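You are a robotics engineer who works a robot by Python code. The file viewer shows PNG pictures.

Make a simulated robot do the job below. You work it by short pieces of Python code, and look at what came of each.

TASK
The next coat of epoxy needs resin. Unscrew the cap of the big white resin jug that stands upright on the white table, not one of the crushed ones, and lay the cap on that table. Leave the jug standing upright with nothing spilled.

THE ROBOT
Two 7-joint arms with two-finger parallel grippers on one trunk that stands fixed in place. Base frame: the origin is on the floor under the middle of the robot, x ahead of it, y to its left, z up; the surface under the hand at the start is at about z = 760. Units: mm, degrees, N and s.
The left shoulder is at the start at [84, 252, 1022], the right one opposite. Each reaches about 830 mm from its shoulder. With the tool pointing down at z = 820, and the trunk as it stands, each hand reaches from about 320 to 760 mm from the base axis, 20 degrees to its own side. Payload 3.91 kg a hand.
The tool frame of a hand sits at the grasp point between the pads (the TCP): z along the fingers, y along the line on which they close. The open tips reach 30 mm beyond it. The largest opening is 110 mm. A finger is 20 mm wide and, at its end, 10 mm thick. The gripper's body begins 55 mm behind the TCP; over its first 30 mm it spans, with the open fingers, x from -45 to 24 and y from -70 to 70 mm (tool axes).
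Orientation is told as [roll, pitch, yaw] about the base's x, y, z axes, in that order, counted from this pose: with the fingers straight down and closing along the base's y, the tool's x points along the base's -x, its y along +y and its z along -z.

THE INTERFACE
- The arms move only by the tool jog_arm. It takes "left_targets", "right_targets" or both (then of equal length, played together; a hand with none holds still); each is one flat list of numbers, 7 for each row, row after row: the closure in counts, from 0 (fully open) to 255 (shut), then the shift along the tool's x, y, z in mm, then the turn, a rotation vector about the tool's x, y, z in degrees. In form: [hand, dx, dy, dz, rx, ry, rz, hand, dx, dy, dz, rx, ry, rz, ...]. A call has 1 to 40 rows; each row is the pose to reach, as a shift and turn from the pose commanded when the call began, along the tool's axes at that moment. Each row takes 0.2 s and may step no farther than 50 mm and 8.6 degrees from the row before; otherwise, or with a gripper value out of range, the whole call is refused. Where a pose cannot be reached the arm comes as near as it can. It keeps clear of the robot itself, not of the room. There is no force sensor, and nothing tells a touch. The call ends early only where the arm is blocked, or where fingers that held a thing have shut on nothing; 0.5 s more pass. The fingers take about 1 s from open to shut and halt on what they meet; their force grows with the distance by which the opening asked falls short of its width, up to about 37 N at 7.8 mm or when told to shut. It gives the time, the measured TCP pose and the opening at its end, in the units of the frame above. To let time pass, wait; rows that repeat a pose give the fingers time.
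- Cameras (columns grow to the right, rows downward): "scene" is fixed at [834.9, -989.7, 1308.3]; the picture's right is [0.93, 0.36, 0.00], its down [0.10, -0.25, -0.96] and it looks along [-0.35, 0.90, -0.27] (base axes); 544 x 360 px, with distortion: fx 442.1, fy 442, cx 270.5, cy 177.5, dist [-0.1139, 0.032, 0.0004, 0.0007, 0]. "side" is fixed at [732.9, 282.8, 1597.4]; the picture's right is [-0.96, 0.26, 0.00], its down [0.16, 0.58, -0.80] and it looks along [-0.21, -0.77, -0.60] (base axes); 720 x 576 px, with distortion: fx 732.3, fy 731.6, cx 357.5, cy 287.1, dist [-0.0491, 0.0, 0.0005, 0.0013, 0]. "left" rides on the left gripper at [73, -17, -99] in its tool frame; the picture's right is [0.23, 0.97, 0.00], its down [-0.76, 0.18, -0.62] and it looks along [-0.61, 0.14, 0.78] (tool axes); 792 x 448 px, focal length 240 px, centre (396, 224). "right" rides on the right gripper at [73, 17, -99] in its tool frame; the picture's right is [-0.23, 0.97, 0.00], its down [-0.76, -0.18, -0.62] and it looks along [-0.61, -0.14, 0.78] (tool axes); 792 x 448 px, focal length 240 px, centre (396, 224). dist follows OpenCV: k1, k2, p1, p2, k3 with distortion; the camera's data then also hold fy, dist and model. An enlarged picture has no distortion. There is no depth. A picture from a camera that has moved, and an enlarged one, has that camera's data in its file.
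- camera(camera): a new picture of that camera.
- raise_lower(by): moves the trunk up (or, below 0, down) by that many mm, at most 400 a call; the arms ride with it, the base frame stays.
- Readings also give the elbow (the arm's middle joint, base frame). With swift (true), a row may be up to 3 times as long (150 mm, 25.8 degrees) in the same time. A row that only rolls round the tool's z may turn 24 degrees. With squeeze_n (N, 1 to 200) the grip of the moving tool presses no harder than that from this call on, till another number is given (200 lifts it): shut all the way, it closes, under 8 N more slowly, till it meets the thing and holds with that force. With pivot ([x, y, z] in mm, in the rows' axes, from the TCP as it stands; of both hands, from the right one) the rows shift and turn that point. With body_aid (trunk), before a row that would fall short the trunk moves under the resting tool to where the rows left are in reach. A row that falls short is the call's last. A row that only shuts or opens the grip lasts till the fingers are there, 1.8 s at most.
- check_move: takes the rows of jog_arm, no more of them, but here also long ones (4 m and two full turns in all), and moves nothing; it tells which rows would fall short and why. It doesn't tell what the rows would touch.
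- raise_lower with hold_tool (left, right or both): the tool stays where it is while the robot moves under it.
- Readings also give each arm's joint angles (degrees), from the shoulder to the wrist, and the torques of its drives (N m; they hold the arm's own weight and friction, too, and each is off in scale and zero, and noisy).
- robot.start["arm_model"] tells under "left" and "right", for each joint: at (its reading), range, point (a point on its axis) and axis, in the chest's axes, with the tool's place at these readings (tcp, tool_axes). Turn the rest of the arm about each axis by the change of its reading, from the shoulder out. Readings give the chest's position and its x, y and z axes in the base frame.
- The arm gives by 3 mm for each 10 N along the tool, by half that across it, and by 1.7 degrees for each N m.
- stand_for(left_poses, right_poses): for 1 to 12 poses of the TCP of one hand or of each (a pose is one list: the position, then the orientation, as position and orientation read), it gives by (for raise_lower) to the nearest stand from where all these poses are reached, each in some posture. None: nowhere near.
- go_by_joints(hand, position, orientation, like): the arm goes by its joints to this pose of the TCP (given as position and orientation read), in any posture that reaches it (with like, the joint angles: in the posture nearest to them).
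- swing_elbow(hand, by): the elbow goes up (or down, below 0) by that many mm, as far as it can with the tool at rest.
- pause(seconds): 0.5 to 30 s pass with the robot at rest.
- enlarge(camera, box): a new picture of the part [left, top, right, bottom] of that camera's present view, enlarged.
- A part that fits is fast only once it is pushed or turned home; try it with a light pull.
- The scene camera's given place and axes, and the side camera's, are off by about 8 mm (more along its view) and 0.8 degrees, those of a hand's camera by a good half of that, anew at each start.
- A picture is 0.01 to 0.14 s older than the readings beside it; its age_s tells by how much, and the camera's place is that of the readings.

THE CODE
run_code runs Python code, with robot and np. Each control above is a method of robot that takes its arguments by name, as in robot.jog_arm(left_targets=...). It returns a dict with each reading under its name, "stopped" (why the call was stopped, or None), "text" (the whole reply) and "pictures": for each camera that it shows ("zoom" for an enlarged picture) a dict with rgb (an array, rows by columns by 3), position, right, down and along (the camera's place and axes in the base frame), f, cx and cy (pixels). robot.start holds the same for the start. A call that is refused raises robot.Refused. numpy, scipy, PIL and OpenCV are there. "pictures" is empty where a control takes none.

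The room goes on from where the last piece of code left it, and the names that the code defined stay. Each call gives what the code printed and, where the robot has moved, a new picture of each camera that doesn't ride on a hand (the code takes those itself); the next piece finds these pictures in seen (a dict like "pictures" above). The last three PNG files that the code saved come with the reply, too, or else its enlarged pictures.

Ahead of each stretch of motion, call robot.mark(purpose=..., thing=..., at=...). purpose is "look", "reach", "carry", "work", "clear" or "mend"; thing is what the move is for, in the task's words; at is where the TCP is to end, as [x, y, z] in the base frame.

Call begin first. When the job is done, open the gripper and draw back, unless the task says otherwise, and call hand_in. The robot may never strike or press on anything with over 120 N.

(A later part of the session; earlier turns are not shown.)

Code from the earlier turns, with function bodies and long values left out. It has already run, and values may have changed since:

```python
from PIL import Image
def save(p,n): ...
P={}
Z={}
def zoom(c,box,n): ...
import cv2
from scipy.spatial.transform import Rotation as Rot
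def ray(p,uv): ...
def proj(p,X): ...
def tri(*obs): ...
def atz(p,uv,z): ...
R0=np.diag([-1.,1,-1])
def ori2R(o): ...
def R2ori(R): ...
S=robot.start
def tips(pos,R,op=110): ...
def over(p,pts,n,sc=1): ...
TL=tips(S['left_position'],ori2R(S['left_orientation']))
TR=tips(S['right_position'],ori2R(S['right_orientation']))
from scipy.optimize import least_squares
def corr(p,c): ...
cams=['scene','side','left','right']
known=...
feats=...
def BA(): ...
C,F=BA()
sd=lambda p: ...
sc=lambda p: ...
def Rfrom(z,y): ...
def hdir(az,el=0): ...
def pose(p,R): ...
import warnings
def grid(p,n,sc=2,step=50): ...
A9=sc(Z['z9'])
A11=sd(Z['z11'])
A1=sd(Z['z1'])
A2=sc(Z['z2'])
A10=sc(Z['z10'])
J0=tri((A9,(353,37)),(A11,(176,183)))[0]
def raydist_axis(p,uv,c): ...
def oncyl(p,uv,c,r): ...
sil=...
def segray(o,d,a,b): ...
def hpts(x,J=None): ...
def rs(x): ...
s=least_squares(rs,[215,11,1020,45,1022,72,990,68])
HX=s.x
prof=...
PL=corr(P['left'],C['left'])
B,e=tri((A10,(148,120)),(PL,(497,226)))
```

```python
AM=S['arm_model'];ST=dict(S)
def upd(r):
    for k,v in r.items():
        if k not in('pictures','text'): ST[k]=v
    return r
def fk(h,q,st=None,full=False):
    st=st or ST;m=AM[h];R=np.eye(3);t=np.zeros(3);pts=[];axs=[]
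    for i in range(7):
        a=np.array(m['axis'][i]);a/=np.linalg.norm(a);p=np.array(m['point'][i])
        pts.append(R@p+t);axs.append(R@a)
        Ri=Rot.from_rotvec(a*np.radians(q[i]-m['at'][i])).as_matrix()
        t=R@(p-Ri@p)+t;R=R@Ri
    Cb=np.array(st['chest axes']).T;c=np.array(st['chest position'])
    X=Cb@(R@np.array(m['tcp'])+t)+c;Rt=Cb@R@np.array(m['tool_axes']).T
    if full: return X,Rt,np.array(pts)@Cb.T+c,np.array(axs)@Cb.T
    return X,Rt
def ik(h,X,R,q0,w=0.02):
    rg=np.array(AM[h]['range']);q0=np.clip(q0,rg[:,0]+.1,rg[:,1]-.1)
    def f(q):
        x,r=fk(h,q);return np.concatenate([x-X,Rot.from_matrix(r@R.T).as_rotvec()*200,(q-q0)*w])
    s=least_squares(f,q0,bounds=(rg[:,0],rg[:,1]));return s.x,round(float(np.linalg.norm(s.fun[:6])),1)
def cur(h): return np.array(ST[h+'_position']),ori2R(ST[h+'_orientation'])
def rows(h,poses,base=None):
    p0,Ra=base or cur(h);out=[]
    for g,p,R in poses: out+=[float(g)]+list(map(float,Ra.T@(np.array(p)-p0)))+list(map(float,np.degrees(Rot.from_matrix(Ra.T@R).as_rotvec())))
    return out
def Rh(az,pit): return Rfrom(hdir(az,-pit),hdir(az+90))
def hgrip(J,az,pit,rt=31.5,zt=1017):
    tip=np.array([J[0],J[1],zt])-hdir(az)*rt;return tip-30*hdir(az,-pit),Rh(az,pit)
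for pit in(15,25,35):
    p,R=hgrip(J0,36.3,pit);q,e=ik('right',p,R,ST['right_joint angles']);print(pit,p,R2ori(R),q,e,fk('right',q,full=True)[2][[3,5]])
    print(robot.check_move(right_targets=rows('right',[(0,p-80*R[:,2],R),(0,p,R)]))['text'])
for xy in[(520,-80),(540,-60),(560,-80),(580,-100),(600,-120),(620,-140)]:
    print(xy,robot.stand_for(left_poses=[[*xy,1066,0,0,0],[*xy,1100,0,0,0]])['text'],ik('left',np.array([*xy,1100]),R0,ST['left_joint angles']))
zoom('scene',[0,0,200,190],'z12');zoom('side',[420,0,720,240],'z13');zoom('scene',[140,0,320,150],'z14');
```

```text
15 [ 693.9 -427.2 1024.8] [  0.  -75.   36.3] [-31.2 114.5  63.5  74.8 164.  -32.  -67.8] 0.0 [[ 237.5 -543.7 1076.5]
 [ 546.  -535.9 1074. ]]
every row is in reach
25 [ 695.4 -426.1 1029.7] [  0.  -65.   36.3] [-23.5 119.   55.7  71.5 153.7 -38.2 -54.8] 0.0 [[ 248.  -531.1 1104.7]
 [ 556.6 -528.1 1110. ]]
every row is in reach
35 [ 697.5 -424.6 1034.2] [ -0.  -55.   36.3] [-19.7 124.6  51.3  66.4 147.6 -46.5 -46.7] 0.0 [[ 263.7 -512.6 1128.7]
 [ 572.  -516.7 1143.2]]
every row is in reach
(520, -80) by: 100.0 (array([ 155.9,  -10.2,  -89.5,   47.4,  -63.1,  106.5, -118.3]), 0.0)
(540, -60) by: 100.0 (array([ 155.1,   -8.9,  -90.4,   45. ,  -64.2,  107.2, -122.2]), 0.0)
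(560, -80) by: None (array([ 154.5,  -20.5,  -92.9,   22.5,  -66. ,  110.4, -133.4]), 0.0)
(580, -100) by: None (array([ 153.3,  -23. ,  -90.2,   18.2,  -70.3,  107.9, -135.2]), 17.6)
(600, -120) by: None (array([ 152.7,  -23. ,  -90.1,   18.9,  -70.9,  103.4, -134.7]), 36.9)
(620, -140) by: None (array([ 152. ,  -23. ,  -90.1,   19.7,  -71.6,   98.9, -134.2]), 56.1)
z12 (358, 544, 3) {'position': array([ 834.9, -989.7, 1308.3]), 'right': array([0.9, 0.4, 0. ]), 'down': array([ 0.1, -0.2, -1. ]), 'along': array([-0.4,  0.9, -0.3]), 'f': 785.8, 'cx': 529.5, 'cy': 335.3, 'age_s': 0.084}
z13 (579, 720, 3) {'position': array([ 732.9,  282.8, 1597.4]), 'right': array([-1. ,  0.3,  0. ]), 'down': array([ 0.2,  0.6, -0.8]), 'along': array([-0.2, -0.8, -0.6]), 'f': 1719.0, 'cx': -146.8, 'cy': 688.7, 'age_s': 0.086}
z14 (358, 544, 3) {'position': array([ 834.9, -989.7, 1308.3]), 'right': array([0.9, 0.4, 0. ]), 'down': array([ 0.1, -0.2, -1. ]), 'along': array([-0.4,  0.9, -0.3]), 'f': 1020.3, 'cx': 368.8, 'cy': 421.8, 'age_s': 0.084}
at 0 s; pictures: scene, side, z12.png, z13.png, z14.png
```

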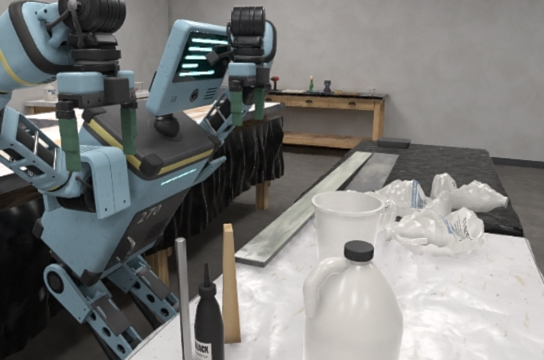

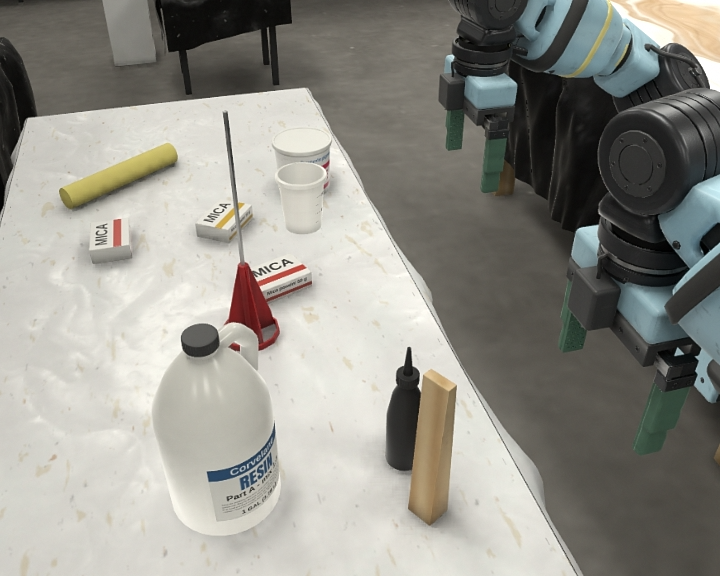

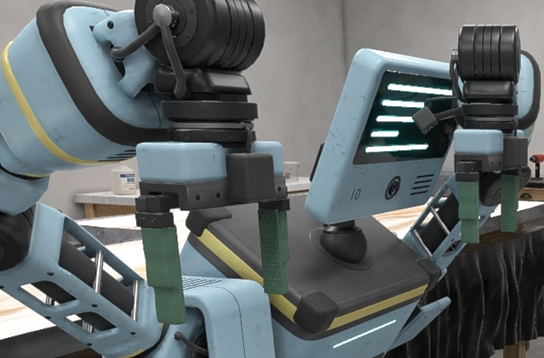

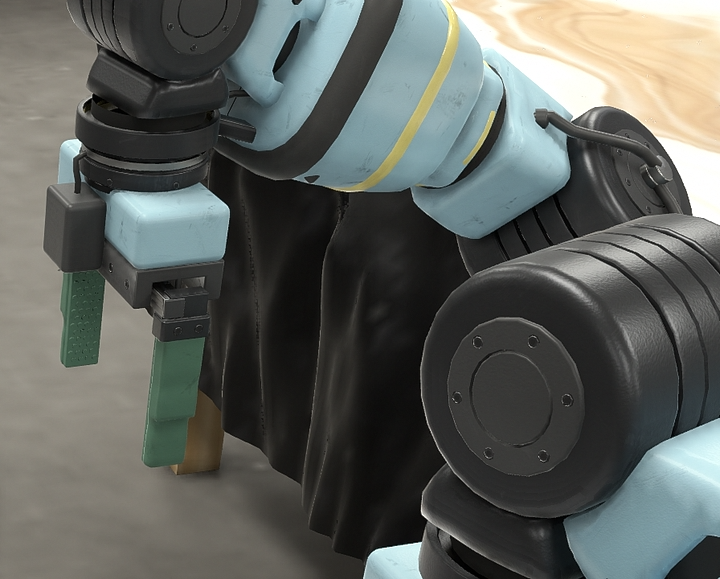

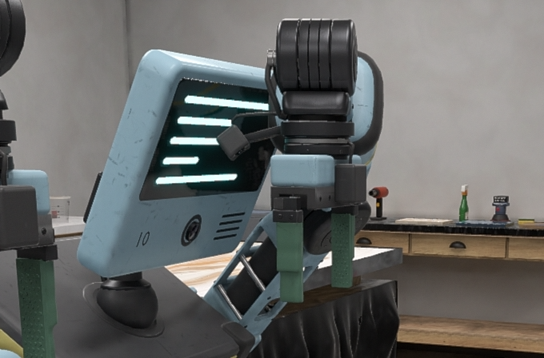

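```python
from scipy.spatial.transform import Slerp
def Rz(a): return Rot.from_euler('z',a,degrees=True).as_matrix()
p,R=hgrip(J0,36.3,30,34,1017);print(p)
for T,az in[((535,-55),36.3),((535,-55),25),((545,-40),25)]:
    pt,Rt=hgrip(np.array(T),az,30,34,1017);up=np.array([0,0,30])
    print(T,az,robot.check_move(right_targets=rows('right',[(0,p-70*R[:,2],R),(0,p,R),(0,p+up,R),(0,np.array([660,-200,1060]),Rt),(0,pt+up,Rt),(0,pt,Rt)]))['text'])
    q,e=ik('right',p,R,ST['right_joint angles'])
    for s in np.linspace(0,1,6): q,e=ik('right',p+(pt-p)*s,Rt,q)
    print(q,e,fk('right',q,full=True)[2][[3,5]])
    L=[(0,[480,-20,1190],Rz(-30)@R0),(0,[*T,1110],Rz(-30)@R0),(0,[*T,1068],Rz(-30)@R0),(0,[*T,1068],Rz(60)@R0),(0,[*T,1068],Rz(150)@R0),(0,[*T,1068],Rz(175)@R0)]
    print(robot.check_move(left_targets=rows('left',L))['text'])
```

```text
[ 694.3 -426.9 1032. ]
(535, -55) 36.3 every row is in reach
[ 16.3 147.   25.7 135.  164.   13.  -24.4] 36.3 [[ 199.1 -422.4 1285.2]
 [ 369.1 -228.9 1115.1]]
every row is in reach
(535, -55) 25 every row is in reach
[ 16.8 147.   24.2 137.9 164.   18.9 -20.2] 69.8 [[ 196.6 -423.  1285.9]
 [ 357.4 -231.3 1105.1]]
every row is in reach
(545, -40) 25 right hand would fall short: row 5 (row 5: the arm would meet the other arm; short by 72.0 mm and 0.0 degrees; another posture of the arm reaches the last pose; with body_aid the robot looks for a place from which the rows are in reach)
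[ -2.8 147.   58.3 134.8  52.8 -49.5  99.6] 0.0 [[ 274.1 -411.9 1245.3]
 [ 341.4 -134.9 1126.9]]
every row is in reach
at 0 s; pictures: scene, side
```

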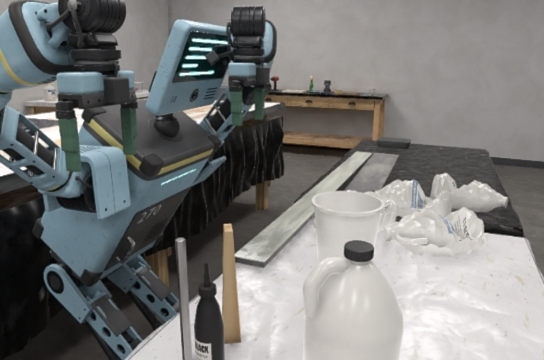

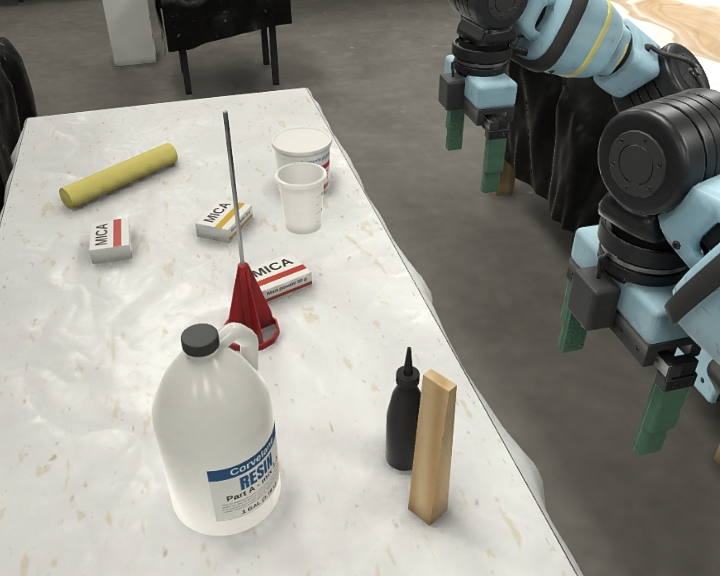

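```python
def g_of(op): return int(round(255*(1-op/110)))
def ss(s): return s*s*(3-2*s)
def interp(a,b,n,ease=ss):
    sl=Slerp([0,1],Rot.from_matrix([a[2],b[2]]));out=[]
    for i in range(1,n+1):
        s=ease(i/n);out.append((round(a[0]+(b[0]-a[0])*s),np.array(a[1])+(np.array(b[1])-np.array(a[1]))*s,sl(s).as_matrix()))
    return out
def show(r,hs=('left','right')):
    upd(r);print('stopped:',r['stopped'],'t',r['time'],'chest',r.get('chest position'))
    for h in hs: print(h,r[h+'_position'],r[h+'_orientation'],'open',r[h+'_opening'],'\n  q',r[h+'_joint angles'],'\n  tau',r[h+'_joint torques'],'elbow',r[h+'_elbow'])
    return r
pre=p-65*R[:,2]
path=interp((0,*cur('right')),(g_of(60),pre,R),14)
print(robot.check_move(right_targets=rows('right',path))['text'])
robot.mark(purpose='reach',thing='handle of the big white resin jug',at=[float(v) for v in p])
r=show(robot.jog_arm(right_targets=rows('right',path)));print(pre)
PR1=robot.camera(camera='right')['pictures']['right']
H=hpts(HX);capring=lambda J,z,r=22:[np.array([J[0],J[1],z])+r*hdir(a) for a in range(0,360,20)]
pts=np.array(H+capring(J0,1049)+capring(J0,1034.2))
TR=tips(*cur('right'),ST['right_opening'])
zoom('side',[170,230,370,390],'z15');zoom('scene',[230,190,390,310],'z16')
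over(PR1,np.vstack([pts,TR]),'o1.png',2);over(sd(Z['z15']),np.vstack([pts,TR]),'o2.png',1.5);over(sc(Z['z16']),np.vstack([pts,TR]),'o3.png',2);
```

```text
every row is in reach
stopped: None t 3.3 chest [67.2, -0.2, 1033.3]
left [425.0, -74.6, 1204.8] [-0.1, 0.0, 0.1] open 109.9 
  q [167.7, -8.2, -81.4, 51.9, -54.5, 115.2, -108.2] 
  tau [11.11, 6.27, 6.8, -3.19, 0.01, 0.27, 0.1] elbow [316.7, 174.8, 1246.8]
right [649.6, -459.6, 1062.7] [0.2, -60.0, 36.1] open 60.2 
  q [-10.1, 114.9, 47.9, 73.9, 147.2, -47.7, -48.1] 
  tau [12.75, 11.85, 9.42, -1.87, 0.53, 0.68, -0.07] elbow [211.9, -546.1, 1120.2]
[ 649.  -460.2 1064.5]
z15 (579, 720, 3) {'position': array([ 732.9,  282.8, 1597.4]), 'right': array([-1. ,  0.3,  0. ]), 'down': array([ 0.2,  0.6, -0.8]), 'along': array([-0.2, -0.8, -0.6]), 'f': 2623.1, 'cx': 675.1, 'cy': 206.7, 'age_s': 0.081}
z16 (358, 544, 3) {'position': array([ 834.9, -989.7, 1308.3]), 'right': array([0.9, 0.4, 0. ]), 'down': array([ 0.1, -0.2, -1. ]), 'along': array([-0.4,  0.9, -0.3]), 'f': 1295.1, 'cx': 153.8, 'cy': -36.8, 'age_s': 0.079}
at 3 s; pictures: scene, side, o1.png, o2.png, o3.png
```

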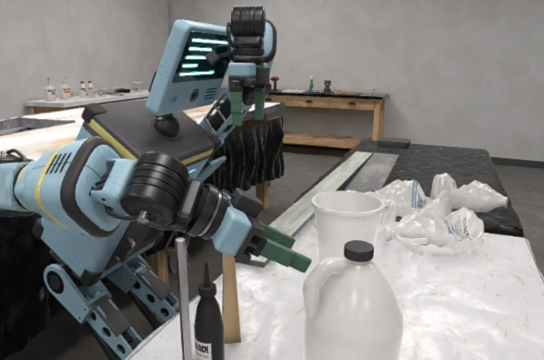

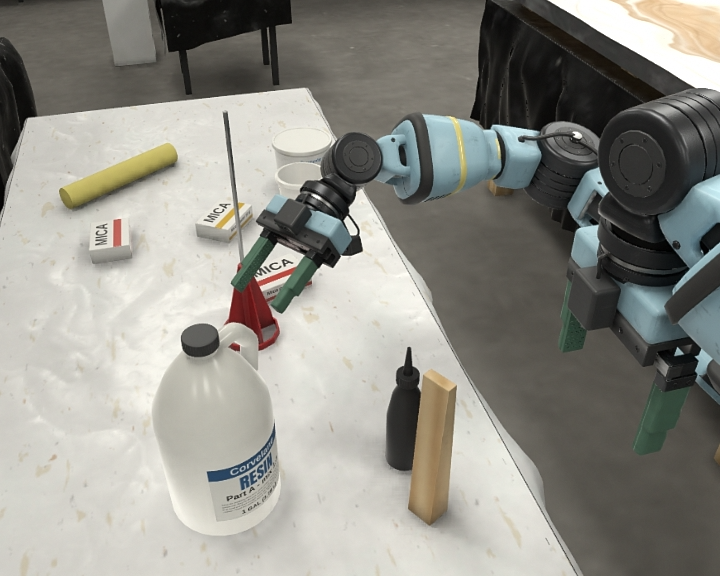

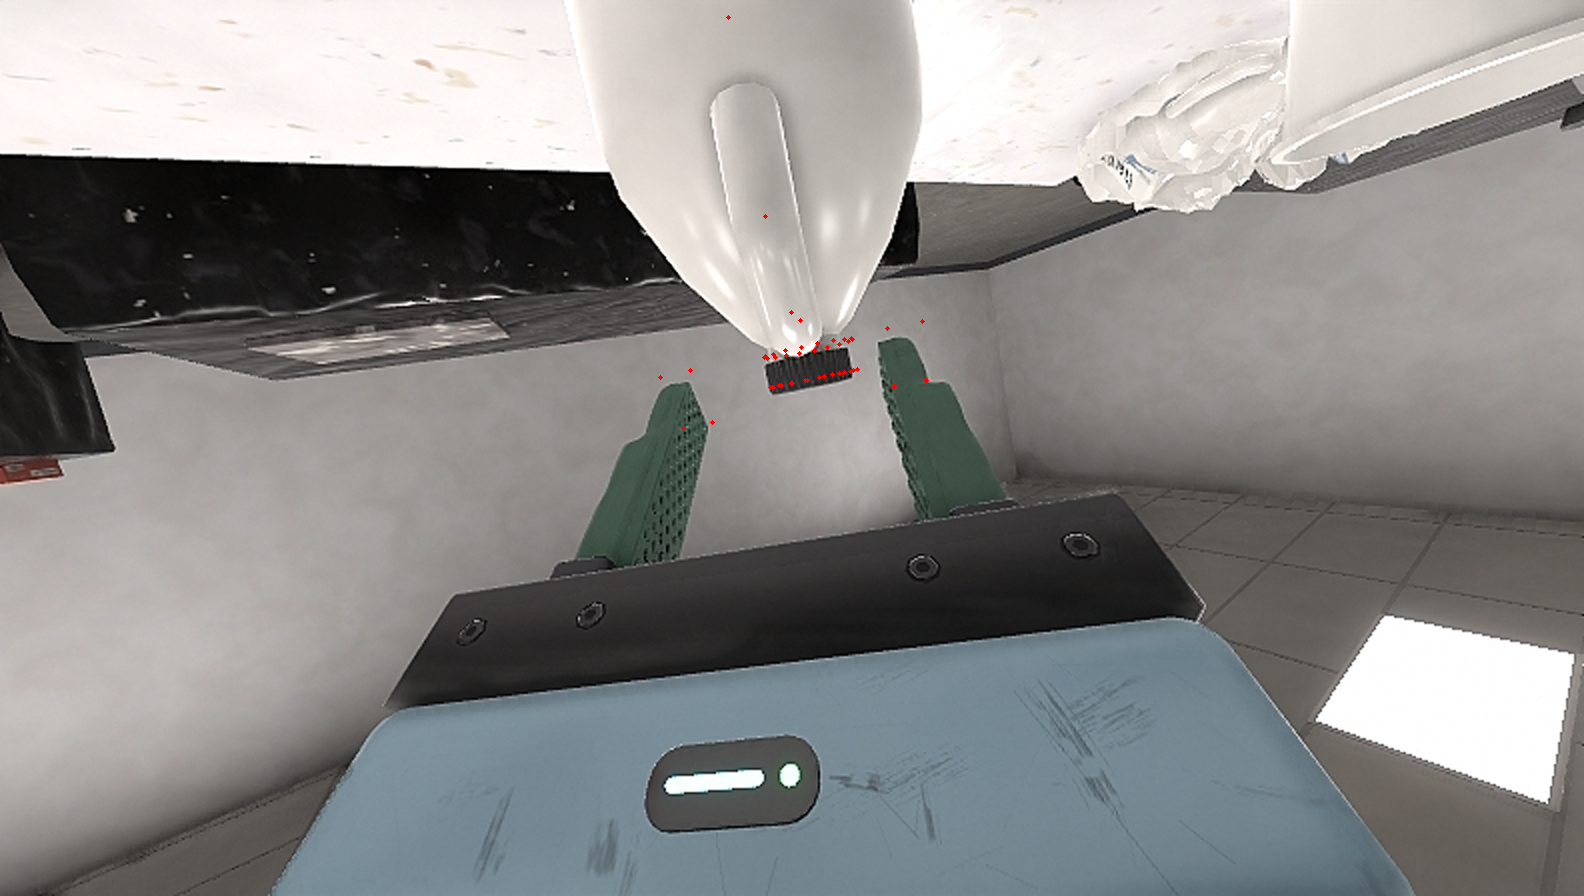

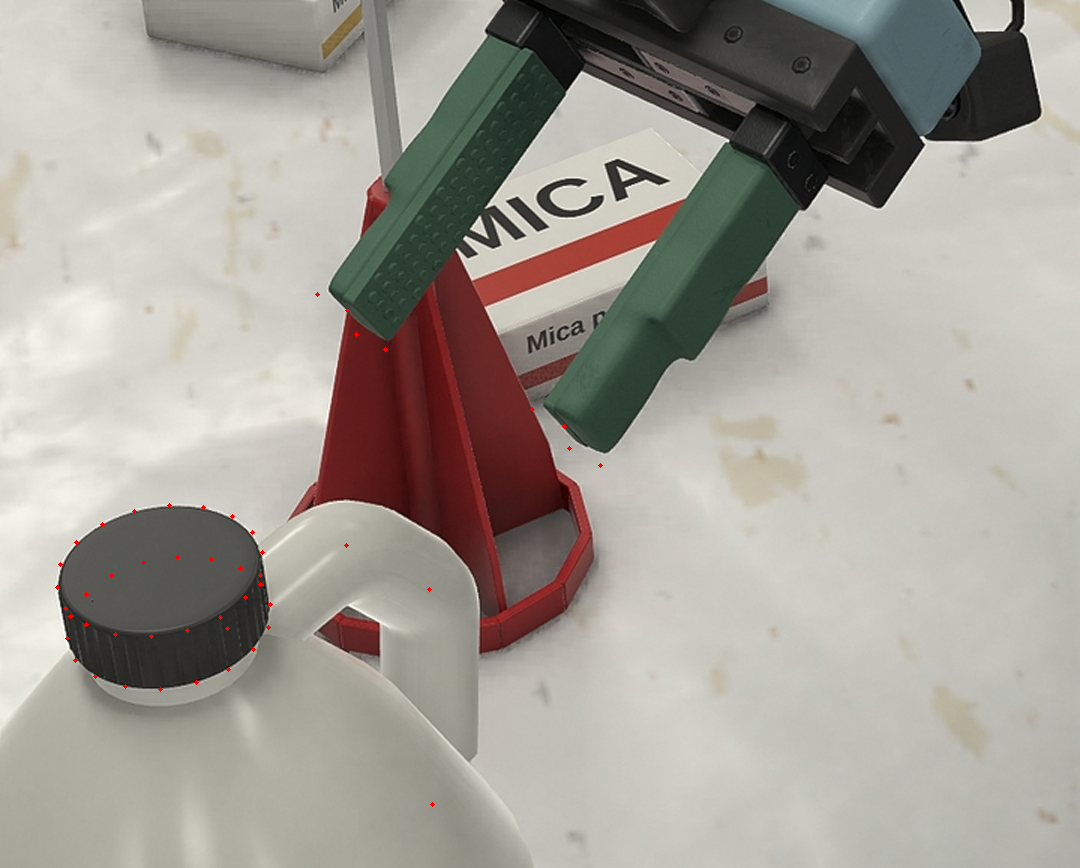

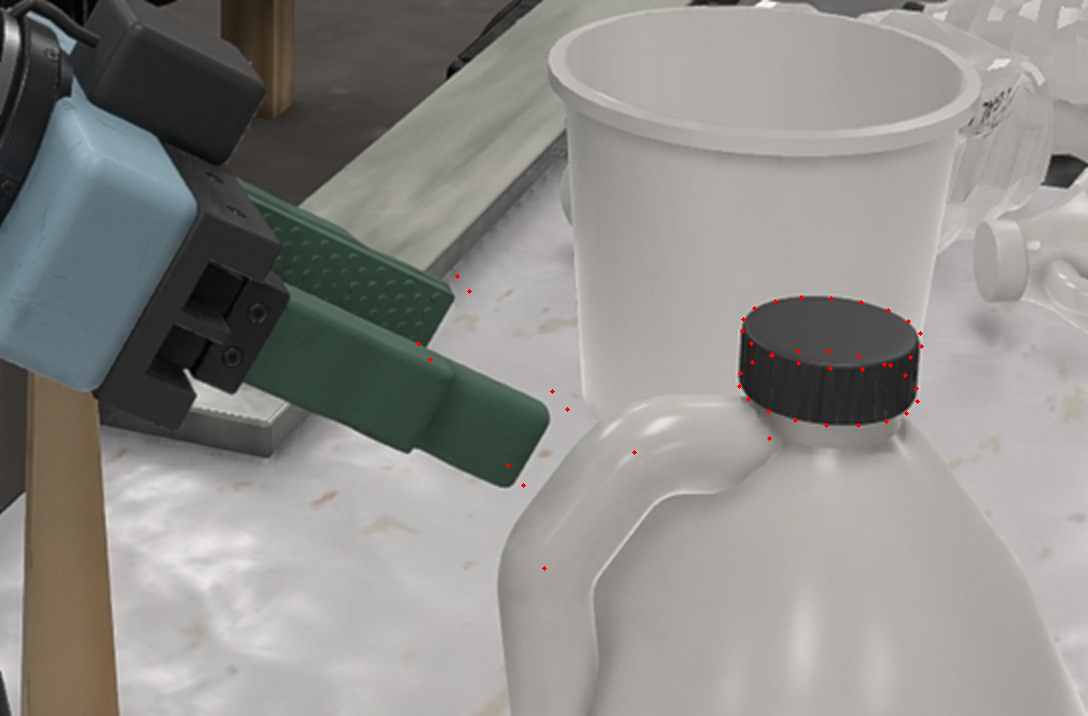

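```python
L0=(np.array(S['left_position']),ori2R(S['left_orientation']));Rr0=(np.array(S['right_position']),ori2R(S['right_orientation']));Rr1=cur('right')
known=[('side',Z['z5'],L0,(0,-55),(298.5,248)),('side',Z['z5'],L0,(0,64),(515,529.5)),
('side',Z['z6'],Rr0,(0,-55),(238,338)),('side',Z['z6'],Rr0,(0,64),(411.5,540.5)),
('scene',Z['z7'],Rr0,(0,-64),(146,312)),('scene',Z['z7'],Rr0,(0,55),(434,230.3)),
('scene',Z['z8'],L0,(0,-64),(194.5,304.5)),('scene',Z['z8'],L0,(0,55),(322,266.5)),
('scene',Z['z16'],Rr1,(0,-39),(531/2,450/2)),('scene',Z['z16'],Rr1,(-10,30),(455/2,295/2)),
('side',Z['z15'],Rr1,(0,-30),(372/1.5,322/1.5)),('side',Z['z15'],Rr1,(0,39),(590/1.5,436/1.5)),
('right',PR1,Rr1,(10,30),(879/2,340/2)),('right',PR1,Rr1,(10,-30),(690/2,381/2)),('right',PR1,Rr1,(-10,-30),(708/2,428/2)),
('right',P['right'],Rr0,(10,-55),(309,198)),('right',P['right'],Rr0,(10,55),(481,161)),
('left',P['left'],L0,(10,-55),(292,154)),('left',P['left'],L0,(10,55),(484,195))]
feats['cap']=[('side',Z['z11'],(176,183)),('scene',Z['z9'],(353,37)),('right',PR1,(812/2,385/2))]
def BA():
    names=list(feats)
    x0=np.concatenate([np.zeros(24)]+[tri(*[(p,uv) for c,p,uv in feats[n]])[0] for n in names]+[[30]])
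    def res(x):
        C={c:x[6*i:6*i+6] for i,c in enumerate(cams)};r=[(x[-1]-30)/4]
        for c in cams:
            s=1 if c in('scene','side') else .55
            r+=list(C[c]/np.array([5,5,8,.5,.5,.5])/s)
        def e(c,p,X,uv,sg):
            o,d=ray(corr(p,C[c]),uv);dist=np.linalg.norm(X-o)
            return list(np.cross(X-o,d)/np.hypot(sg,dist/p['f']*.8))
        for c,p,T,xy,uv in known:r+=e(c,p,T[0]+T[1]@np.array([*xy,x[-1]]),uv,.8)
        for i,n in enumerate(names):
            for c,p,uv in feats[n]:r+=e(c,p,x[24+3*i:27+3*i],uv,.3)
        return np.array(r)
    s=least_squares(res,x0);x=s.x
    C={c:x[6*i:6*i+6] for i,c in enumerate(cams)}
    print('cost',s.cost,'tip',x[-1],{c:np.round(C[c],2).tolist() for c in C});F={n:x[24+3*i:27+3*i] for i,n in enumerate(names)};print(F)
    return C,F,x[-1]
C,F,TIP=BA()
J0=F['cap']
sil=[((sc(Z['z9']) if p is A9 else sd(Z['z11'])),u) for p,u in sil];PRc=corr(PR1,C['right'])
sil+=[(PRc,(u[0]/2,u[1]/2)) for u in[(716,140),(728,200),(784,125),(798,200),(800,357)]]
s=least_squares(rs,HX);HX=s.x;print(HX,np.round(s.fun,1))
```

```text
cost 18.37683684290797 tip 27.114568021138663 {'scene': [4.79, -1.34, -5.85, 0.68, -0.19, -0.18], 'side': [0.92, -1.85, -5.04, 0.14, -0.21, -0.36], 'left': [4.04, 0.35, 2.27, 0.01, 0.08, 0.02], 'right': [0.16, -0.25, -10.21, 0.04, 0.33, 0.12]}
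{'cap': array([ 742.8, -390. , 1050.8]), 'btip': array([ 483.3, -388.6,  975.1]), 'stick': array([ 478.2, -291.1, 1008. ]), 'mixer': array([ 661. , -725.4, 1179.2])}
[ 215.8   11.6 1024.8   51.9 1024.1   73.7  995.7   66.6] [-1.3  1.  -0.8  0.   0.1 -0.6  0.1  0.1 -0.2  0.5 -0.4  0.2 -0.4 -0.2
 -0.2  0.7  0.7 -0.9  0.3  0.7 -0.9  0.1 -0.3  0.2 -0.4 -0.2 -0.1 -0.1
  0.3  0.1  0.8  0.7  0.4]
at 3 s; pictures: none, as the robot has not moved
```

```python
AZ=HX[0]-180
pg,Rg=hgrip(J0,AZ,30,32,1018)
path=interp((g_of(60),*cur('right')),(g_of(48),pg,Rg),6)+[(255,pg,Rg)]
robot.mark(purpose='reach',thing='handle of the big white resin jug',at=[float(v) for v in pg])
r=show(robot.jog_arm(right_targets=rows('right',path)),['right']);print(pg)
ST_grip=dict(ST)
zoom('side',[140,280,360,560],'z17');zoom('scene',[250,200,410,320],'z18');PR2=robot.camera(camera='right')['pictures']['right'];save(PR2,'r.png')
```

```text
stopped: None t 5.3 chest [67.2, -0.2, 1033.6]
right [695.8, -424.9, 1033.9] [-0.5, -59.8, 36.4] open 24.0 
  q [-21.5, 121.2, 54.7, 70.0, 147.5, -42.0, -48.2] 
  tau [14.56, 8.67, 9.29, -1.75, 0.64, 0.44, -0.06] elbow [255.6, -520.5, 1115.6]
[ 695.8 -424.  1033. ]
z17 (579, 720, 3) {'position': array([ 732.9,  282.8, 1597.4]), 'right': array([-1. ,  0.3,  0. ]), 'down': array([ 0.2,  0.6, -0.8]), 'along': array([-0.2, -0.8, -0.6]), 'f': 1494.0, 'cx': 582.1, 'cy': 14.6, 'age_s': 0.095}
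z18 (358, 544, 3) {'position': array([ 834.9, -989.7, 1308.3]), 'right': array([0.9, 0.4, 0. ]), 'down': array([ 0.1, -0.2, -1. ]), 'along': array([-0.4,  0.9, -0.3]), 'f': 1285.9, 'cx': 94.7, 'cy': -65.6, 'age_s': 0.093}
at 5 s; pictures: scene, side, z17.png, z18.png, r.png
```

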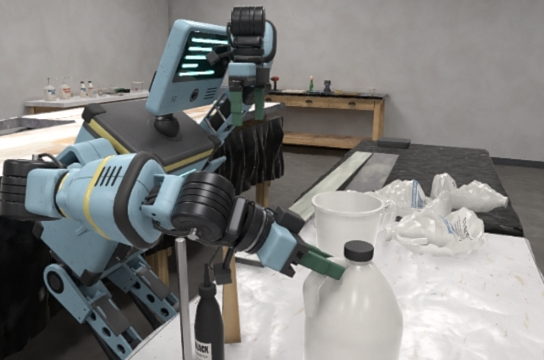

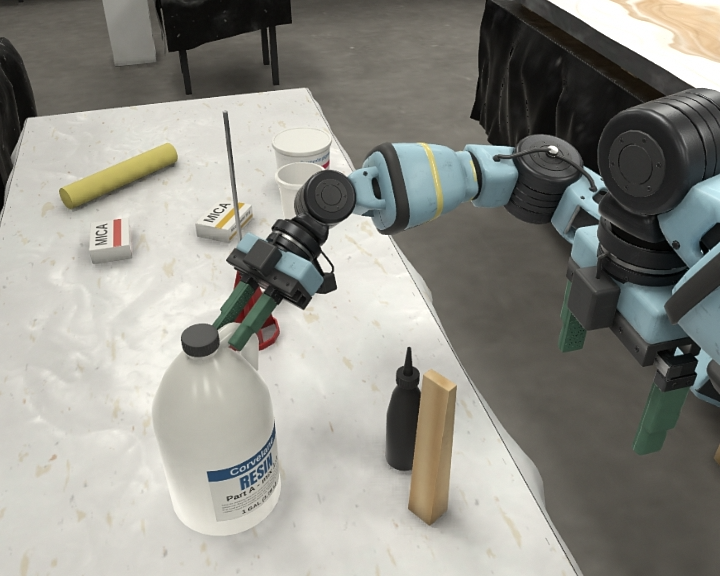

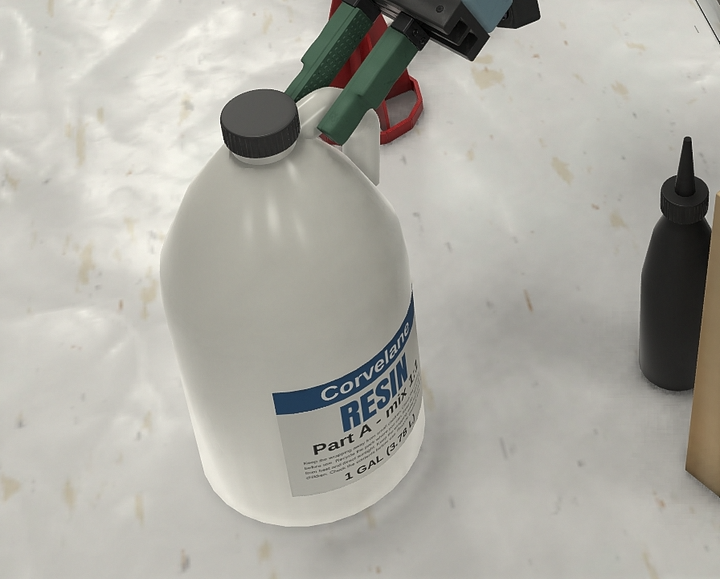

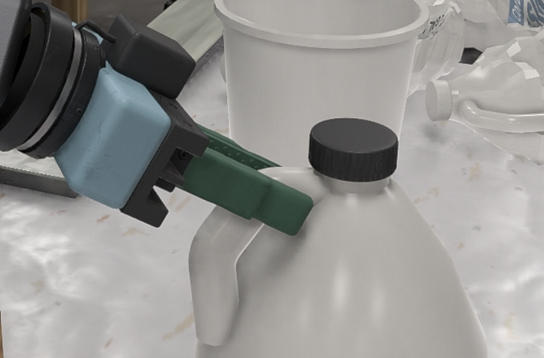

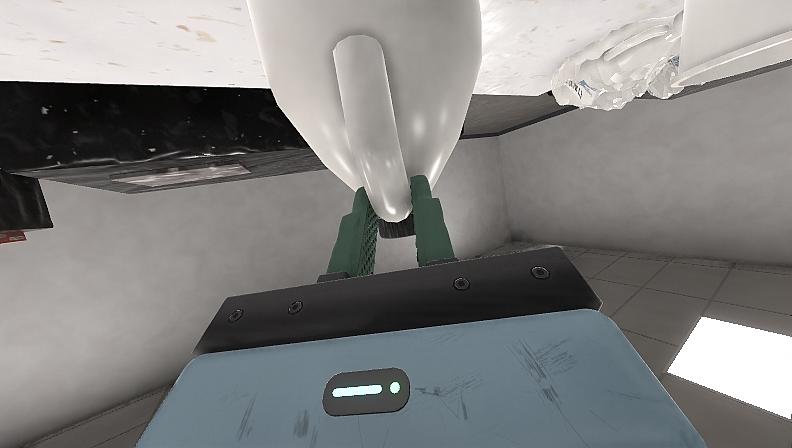

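```python
zoom('right',[320,150,470,260],'z19');zoom('side',[180,280,300,376],'z20');
```

```text
z19 (448, 792, 3) {'position': array([ 586.5, -482.3, 1019.4]), 'right': array([-0.5,  0.9,  0.2]), 'down': array([-0. , -0.2,  1. ]), 'along': array([0.9, 0.5, 0.1]), 'f': 978.8, 'cx': 400.1, 'cy': 301.4, 'age_s': 0.087}
z20 (579, 720, 3) {'position': array([ 732.9,  282.8, 1597.4]), 'right': array([-1. ,  0.3,  0. ]), 'down': array([ 0.2,  0.6, -0.8]), 'along': array([-0.2, -0.8, -0.6]), 'f': 4367.1, 'cx': 1063.1, 'cy': 44.2, 'age_s': 0.095}
at 5 s; pictures: z19.png, z20.png
```

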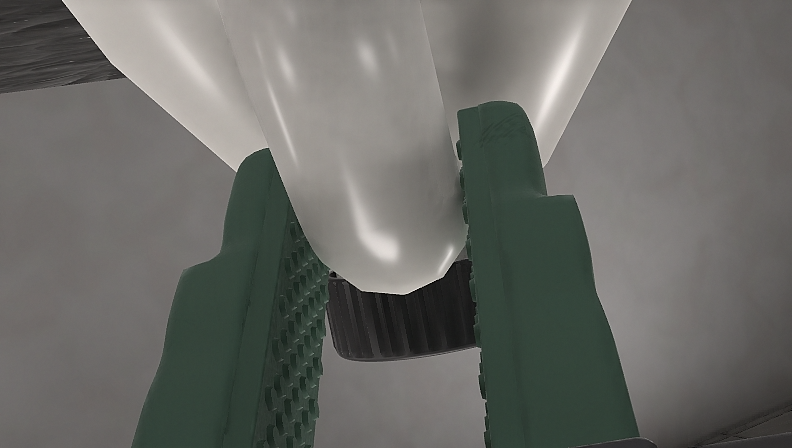

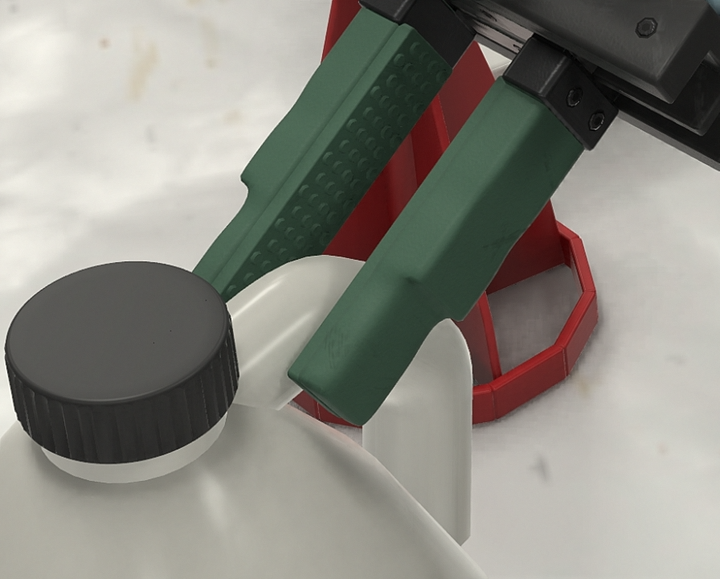

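```python
CMD={'right':(pg.copy(),Rg.copy()),'left':cur('left')}
def go(left=None,right=None,check=False,**kw):
    a={}
    if left:a['left_targets']=rows('left',left,CMD['left'])
    if right:a['right_targets']=rows('right',right,CMD['right'])
    if check: t=robot.check_move(**a)['text'];print(t);return t
    r=robot.jog_arm(**a,**kw)
    if left:CMD['left']=(np.array(left[-1][1],float),left[-1][2])
    if right:CMD['right']=(np.array(right[-1][1],float),right[-1][2])
    show(r,[h for h,v in(('left',left),('right',right)) if v])
    if r['stopped']:print(r['text'])
    print('cmd',{h:(CMD[h][0],R2ori(CMD[h][1])) for h in CMD})
    return r
UP=np.array([0,0,1.])
robot.mark(purpose='carry',thing='big white resin jug, to where both hands reach it',at=[490.,-90.,1033.])
go(right=interp((255,pg,Rg),(255,pg+25*UP,Rg),5))
def wrench(h,st0,st1):
    X,R,pts,ax=fk(h,st1[h+'_joint angles'],st1,True)
    Jm=np.hstack([np.cross(ax,(X-pts)/1000),ax]);d=np.array(st1[h+'_joint torques'])-np.array(st0[h+'_joint torques'])
    w=1/np.array([1,1,.6,.6,.15,.15,.1]);return np.round(np.linalg.lstsq(Jm*w[:,None],d*w,rcond=None)[0],2).tolist()
print(wrench('right',ST_grip,ST))
zoom('side',[140,280,360,560],'z17b');zoom('scene',[250,200,430,360],'z18b');PR3=robot.camera(camera='right')['pictures']['right'];save(PR3,'r.png')
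```

```text
stopped: None t 6.8 chest [66.9, -0.5, 1033.7]
right [695.4, -426.8, 1065.6] [-0.3, -60.3, 36.1] open 30.3 
  q [-19.0, 122.4, 55.1, 67.7, 147.3, -45.0, -46.4] 
  tau [14.02, 10.55, 9.67, -1.01, 0.77, 0.95, -0.05] elbow [256.0, -519.3, 1124.8]
cmd {'right': (array([ 695.8, -424. , 1058. ]), array([  0. , -60. ,  35.8])), 'left': (array([ 425.1,  -74.7, 1204.8]), array([-0.1,  0. ,  0.1]))}
[3.64, 3.33, -0.91, -0.03, -0.24, -0.31]
z17b (579, 720, 3) {'position': array([ 732.9,  282.8, 1597.4]), 'right': array([-1. ,  0.3,  0. ]), 'down': array([ 0.2,  0.6, -0.8]), 'along': array([-0.2, -0.8, -0.6]), 'f': 1494.0, 'cx': 582.1, 'cy': 14.6, 'age_s': 0.086}
z18b (358, 544, 3) {'position': array([ 834.9, -989.7, 1308.3]), 'right': array([0.9, 0.4, 0. ]), 'down': array([ 0.1, -0.2, -1. ]), 'along': array([-0.4,  0.9, -0.3]), 'f': 954.1, 'cx': 116.7, 'cy': -48.7, 'age_s': 0.084}
at 7 s; pictures: scene, side, z17b.png, z18b.png, r.png
```

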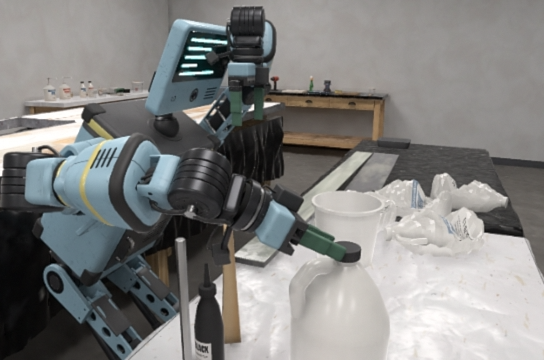

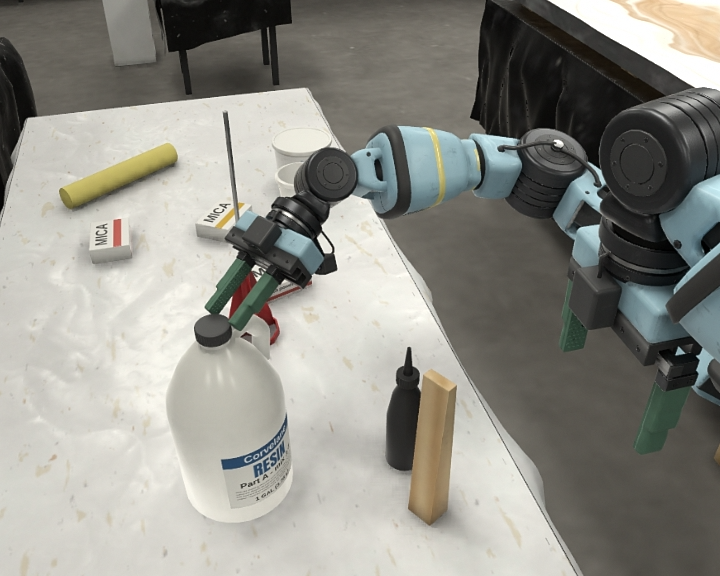

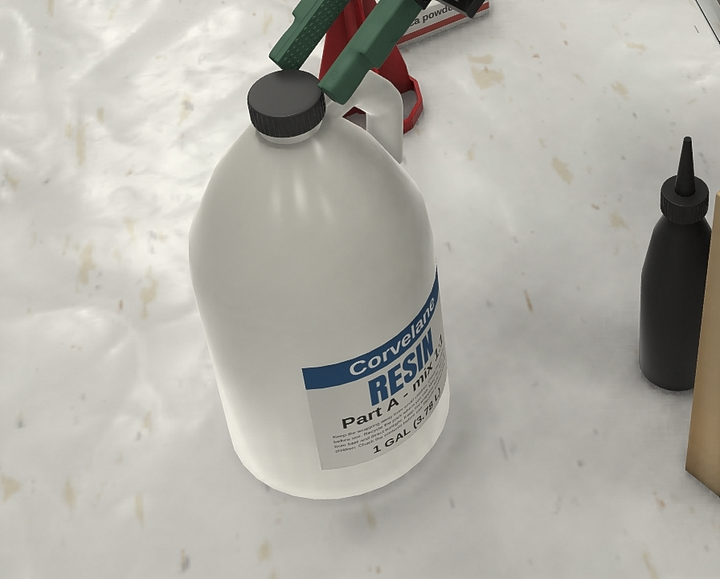

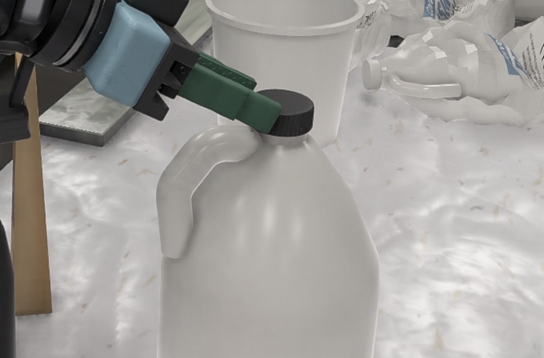

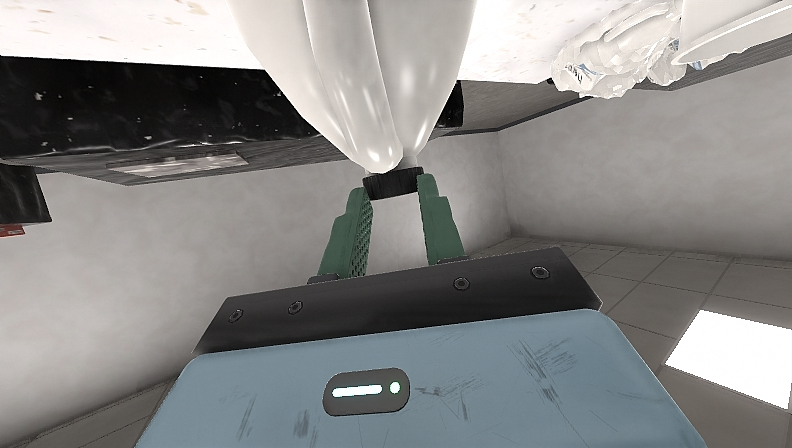

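```python
r=robot.camera(camera='right');print(r['text'][:1500])
zoom('right',[320,130,470,240],'z21');zoom('side',[185,285,295,373],'z22');zoom('scene',[285,228,385,320],'z23')
grid(Z['z21'],'g1.png',1.5);grid(Z['z22'],'g2.png',1.5);grid(Z['z23'],'g3.png',2)
```

```text
taken
z21 (448, 792, 3) {'position': array([ 585.6, -483.6, 1049.8]), 'right': array([-0.5,  0.9,  0.2]), 'down': array([-0. , -0.2,  1. ]), 'along': array([0.9, 0.5, 0.1]), 'f': 978.8, 'cx': 400.1, 'cy': 382.8, 'age_s': 0.078}
z22 (579, 720, 3) {'position': array([ 732.9,  282.8, 1597.4]), 'right': array([-1. ,  0.3,  0. ]), 'down': array([ 0.2,  0.6, -0.8]), 'along': array([-0.2, -0.8, -0.6]), 'f': 4762.8, 'cx': 1126.6, 'cy': 15.5, 'age_s': 0.086}
z23 (358, 544, 3) {'position': array([ 834.9, -989.7, 1308.3]), 'right': array([0.9, 0.4, 0. ]), 'down': array([ 0.1, -0.2, -1. ]), 'along': array([-0.4,  0.9, -0.3]), 'f': 1674.1, 'cx': 23.5, 'cy': -191.5, 'age_s': 0.084}
at 7 s; pictures: g1.png, g2.png, g3.png
```

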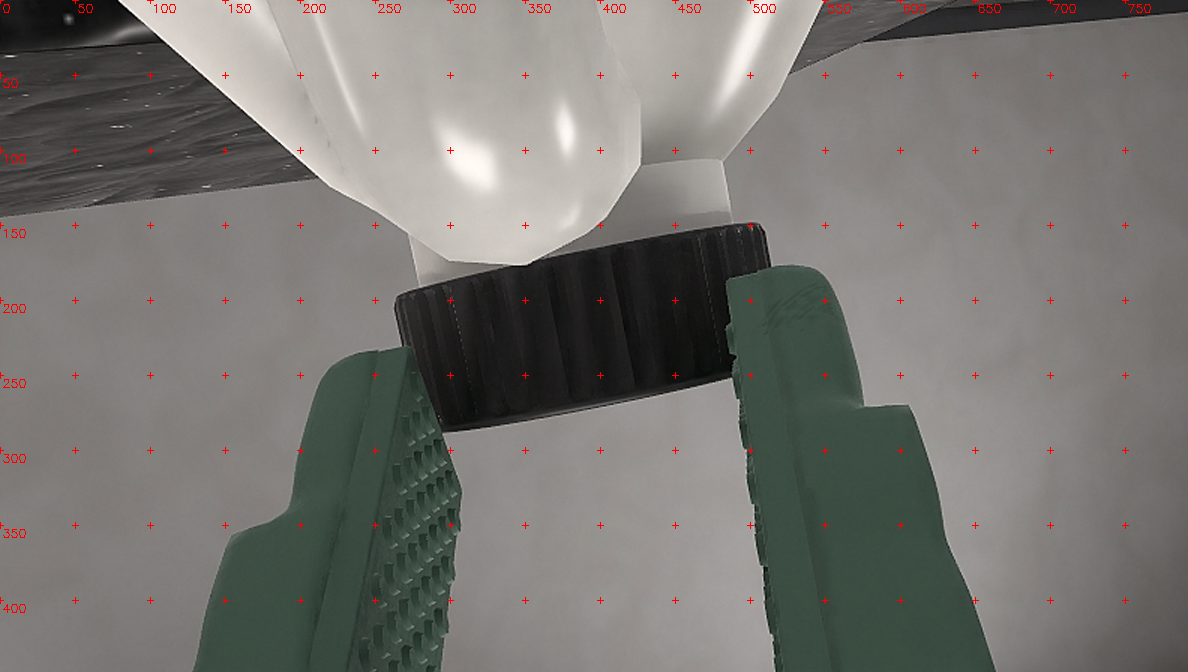

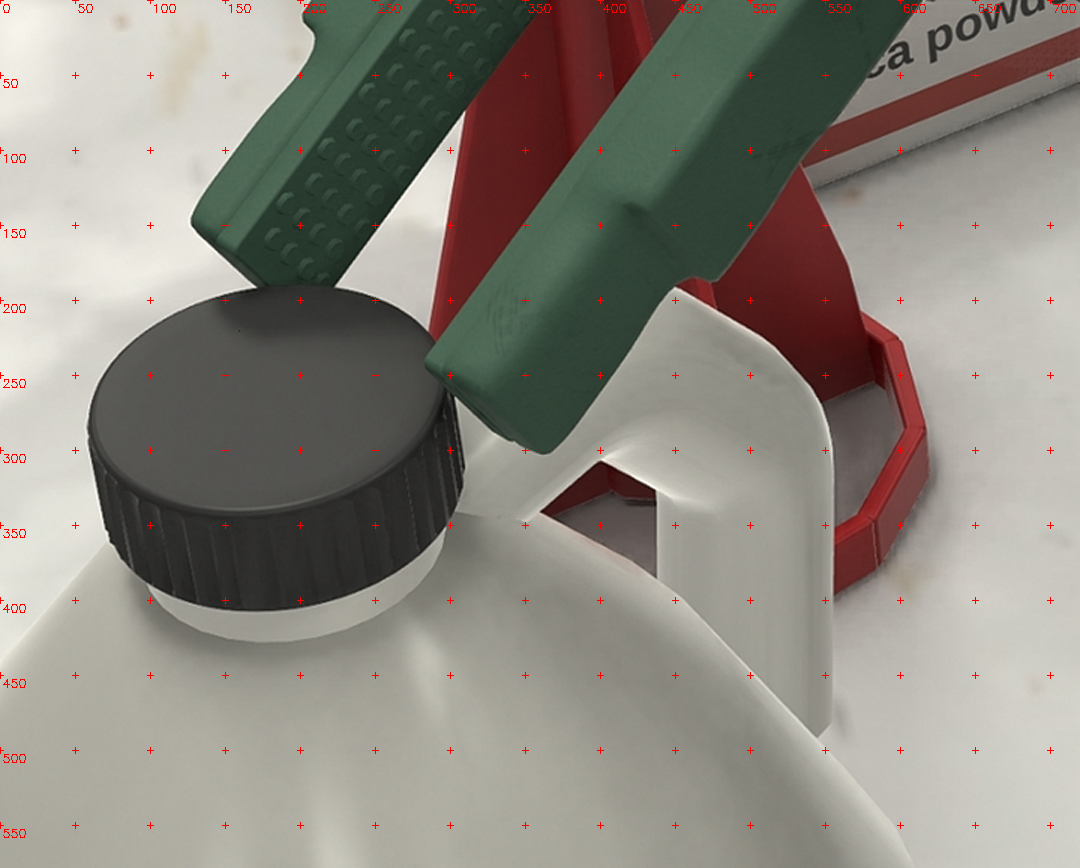

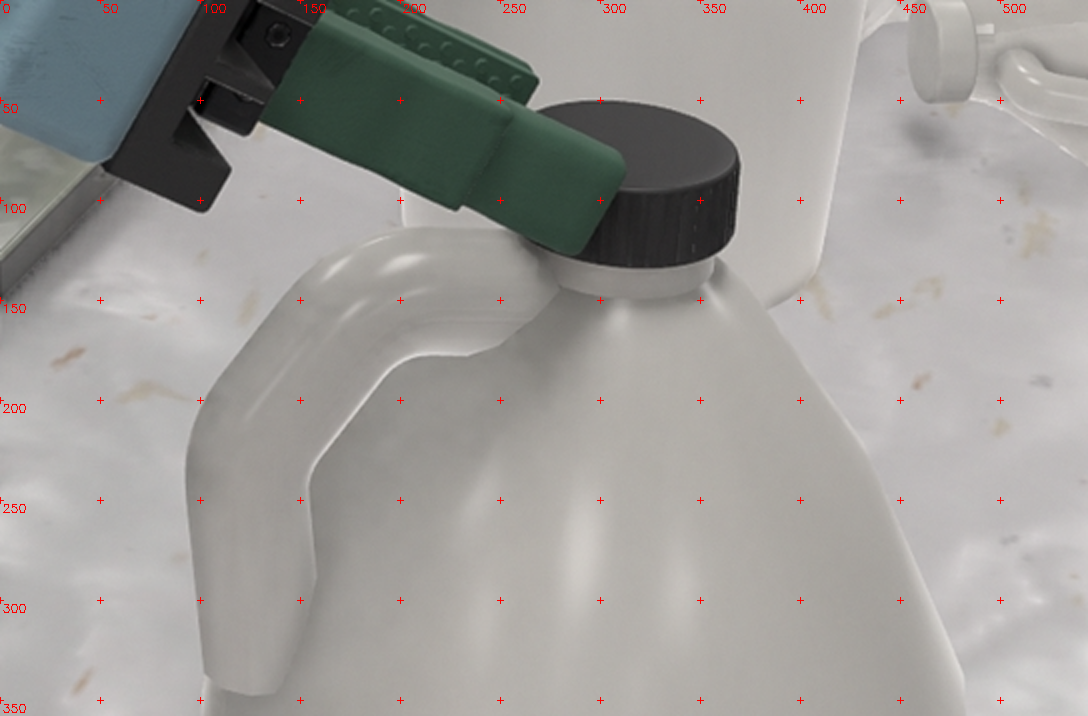

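```python
rc=lambda p:corr(p,C['right'])
J1,e=tri((sd(Z['z22']),(180,266)),(sc(Z['z23']),(311,73)));print(J1,e,atz(sd(Z['z22']),(180,266),J0[2]))
print('body r',[raydist_axis(*a,J1) for a in[(sd(Z['z17b']),(189,245)),(sd(Z['z17b']),(232,448)),(sd(Z['z17b']),(449,390)),(sc(Z['z18b']),(159,340)),(sc(Z['z18b']),(375,340))]],oncyl(sd(Z['z17b']),(340,498),J1,76),oncyl(sd(Z['z17']),(315,527),J0,76))
def fit_handle(sil,J,az0):
    def f(a):
        x=HX.copy();x[0]=a[0];H=hpts(x,J);return [min(segray(*ray(p,u),H[i],H[i+1]) for i in range(3))-x[1] for p,u in sil]
    s=least_squares(f,[az0]);print('handle az',s.x,np.round(s.fun,1));return s.x[0]
HA=fit_handle([(sd(Z['z22']),u) for u in[(556,320),(555,460),(438,350)]]+[(sc(Z['z23']),u) for u in[(93,235),(101,330),(155,250)]],J1,220)
def cgrip(J,az,pit,zc=1039.,beyond=9.):
    R=Rh(az,pit);corner=np.array([J[0],J[1],zc])+beyond*hdir(az);return corner-R@np.array([10,0,29.]),R
for pit in(15,25,35):
    for sg in(1,-1):
        azs=[36+sg*a for a in range(0,150,10)]
        t=robot.check_move(right_targets=rows('right',[(100,*cgrip(J1,a,pit)) for a in azs],CMD['right']))['text'];print(pit,sg,t[:330])
```

```text
[ 726.1 -402.6 1052.1] [0.0, 0.0] [ 726.1 -404.1 1050.8]
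body r [(69.9, 953.1), (70.4, 759.3), (80.8, 777.6), (78.7, 864.7), (72.6, 884.5)] [ 730.4 -326.7  774. ] [ 748.7 -314.2  766.9]
handle az [215.3] [-0.1  0.   0.2 -0.   0.7 -0.3]
15 1 right hand would fall short: row 4, 5, 6, 7, 8, 9, 10, 11, 12, 13, 14, 15 (row 4: the arm is stretched; short by 1.0 mm and 4.0 degrees; no clear posture reaches the last pose from here; with body_aid the robot looks for a place from which the rows are in reach)
15 -1 right hand would fall short: row 11, 12, 13, 14, 15 (row 11: joint 2 at its end (1 is at the shoulder); short by 2.0 mm and 5.0 degrees; no clear posture reaches the last pose from here; with body_aid the robot looks for a place from which the rows are in reach)
25 1 right hand would fall short: row 4, 5, 6, 7, 8, 9, 10, 11, 12, 13, 14, 15 (row 4: joint 2 at its end (1 is at the shoulder); short by 3.0 mm and 5.0 degrees; no clear posture reaches the last pose from here; with body_aid the robot looks for a place from which the rows are in reach)
25 -1 right hand would fall short: row 11, 12, 13, 14, 15 (row 11: joint 2 at its end (1 is at the shoulder); short by 2.0 mm and 6.0 degrees; no clear posture reaches the last pose from here; with body_aid the robot looks for a place from which the rows are in reach)
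35 1 right hand would fall short: row 4, 5, 6, 7, 8, 9, 10, 11, 12, 13, 14, 15 (row 4: joint 2 at its end (1 is at the shoulder); short by 3.0 mm and 8.0 degrees; no clear posture reaches the last pose from here; with body_aid the robot looks for a place from which the rows are in reach)
35 -1 right hand would fall short: row 11, 12, 13, 14, 15 (row 11: joint 2 at its end (1 is at the shoulder); short by 3.0 mm and 9.0 degrees; no clear posture reaches the last pose from here; with body_aid the robot looks for a place from which the rows are in reach)
at 7 s; pictures: scene, side
```

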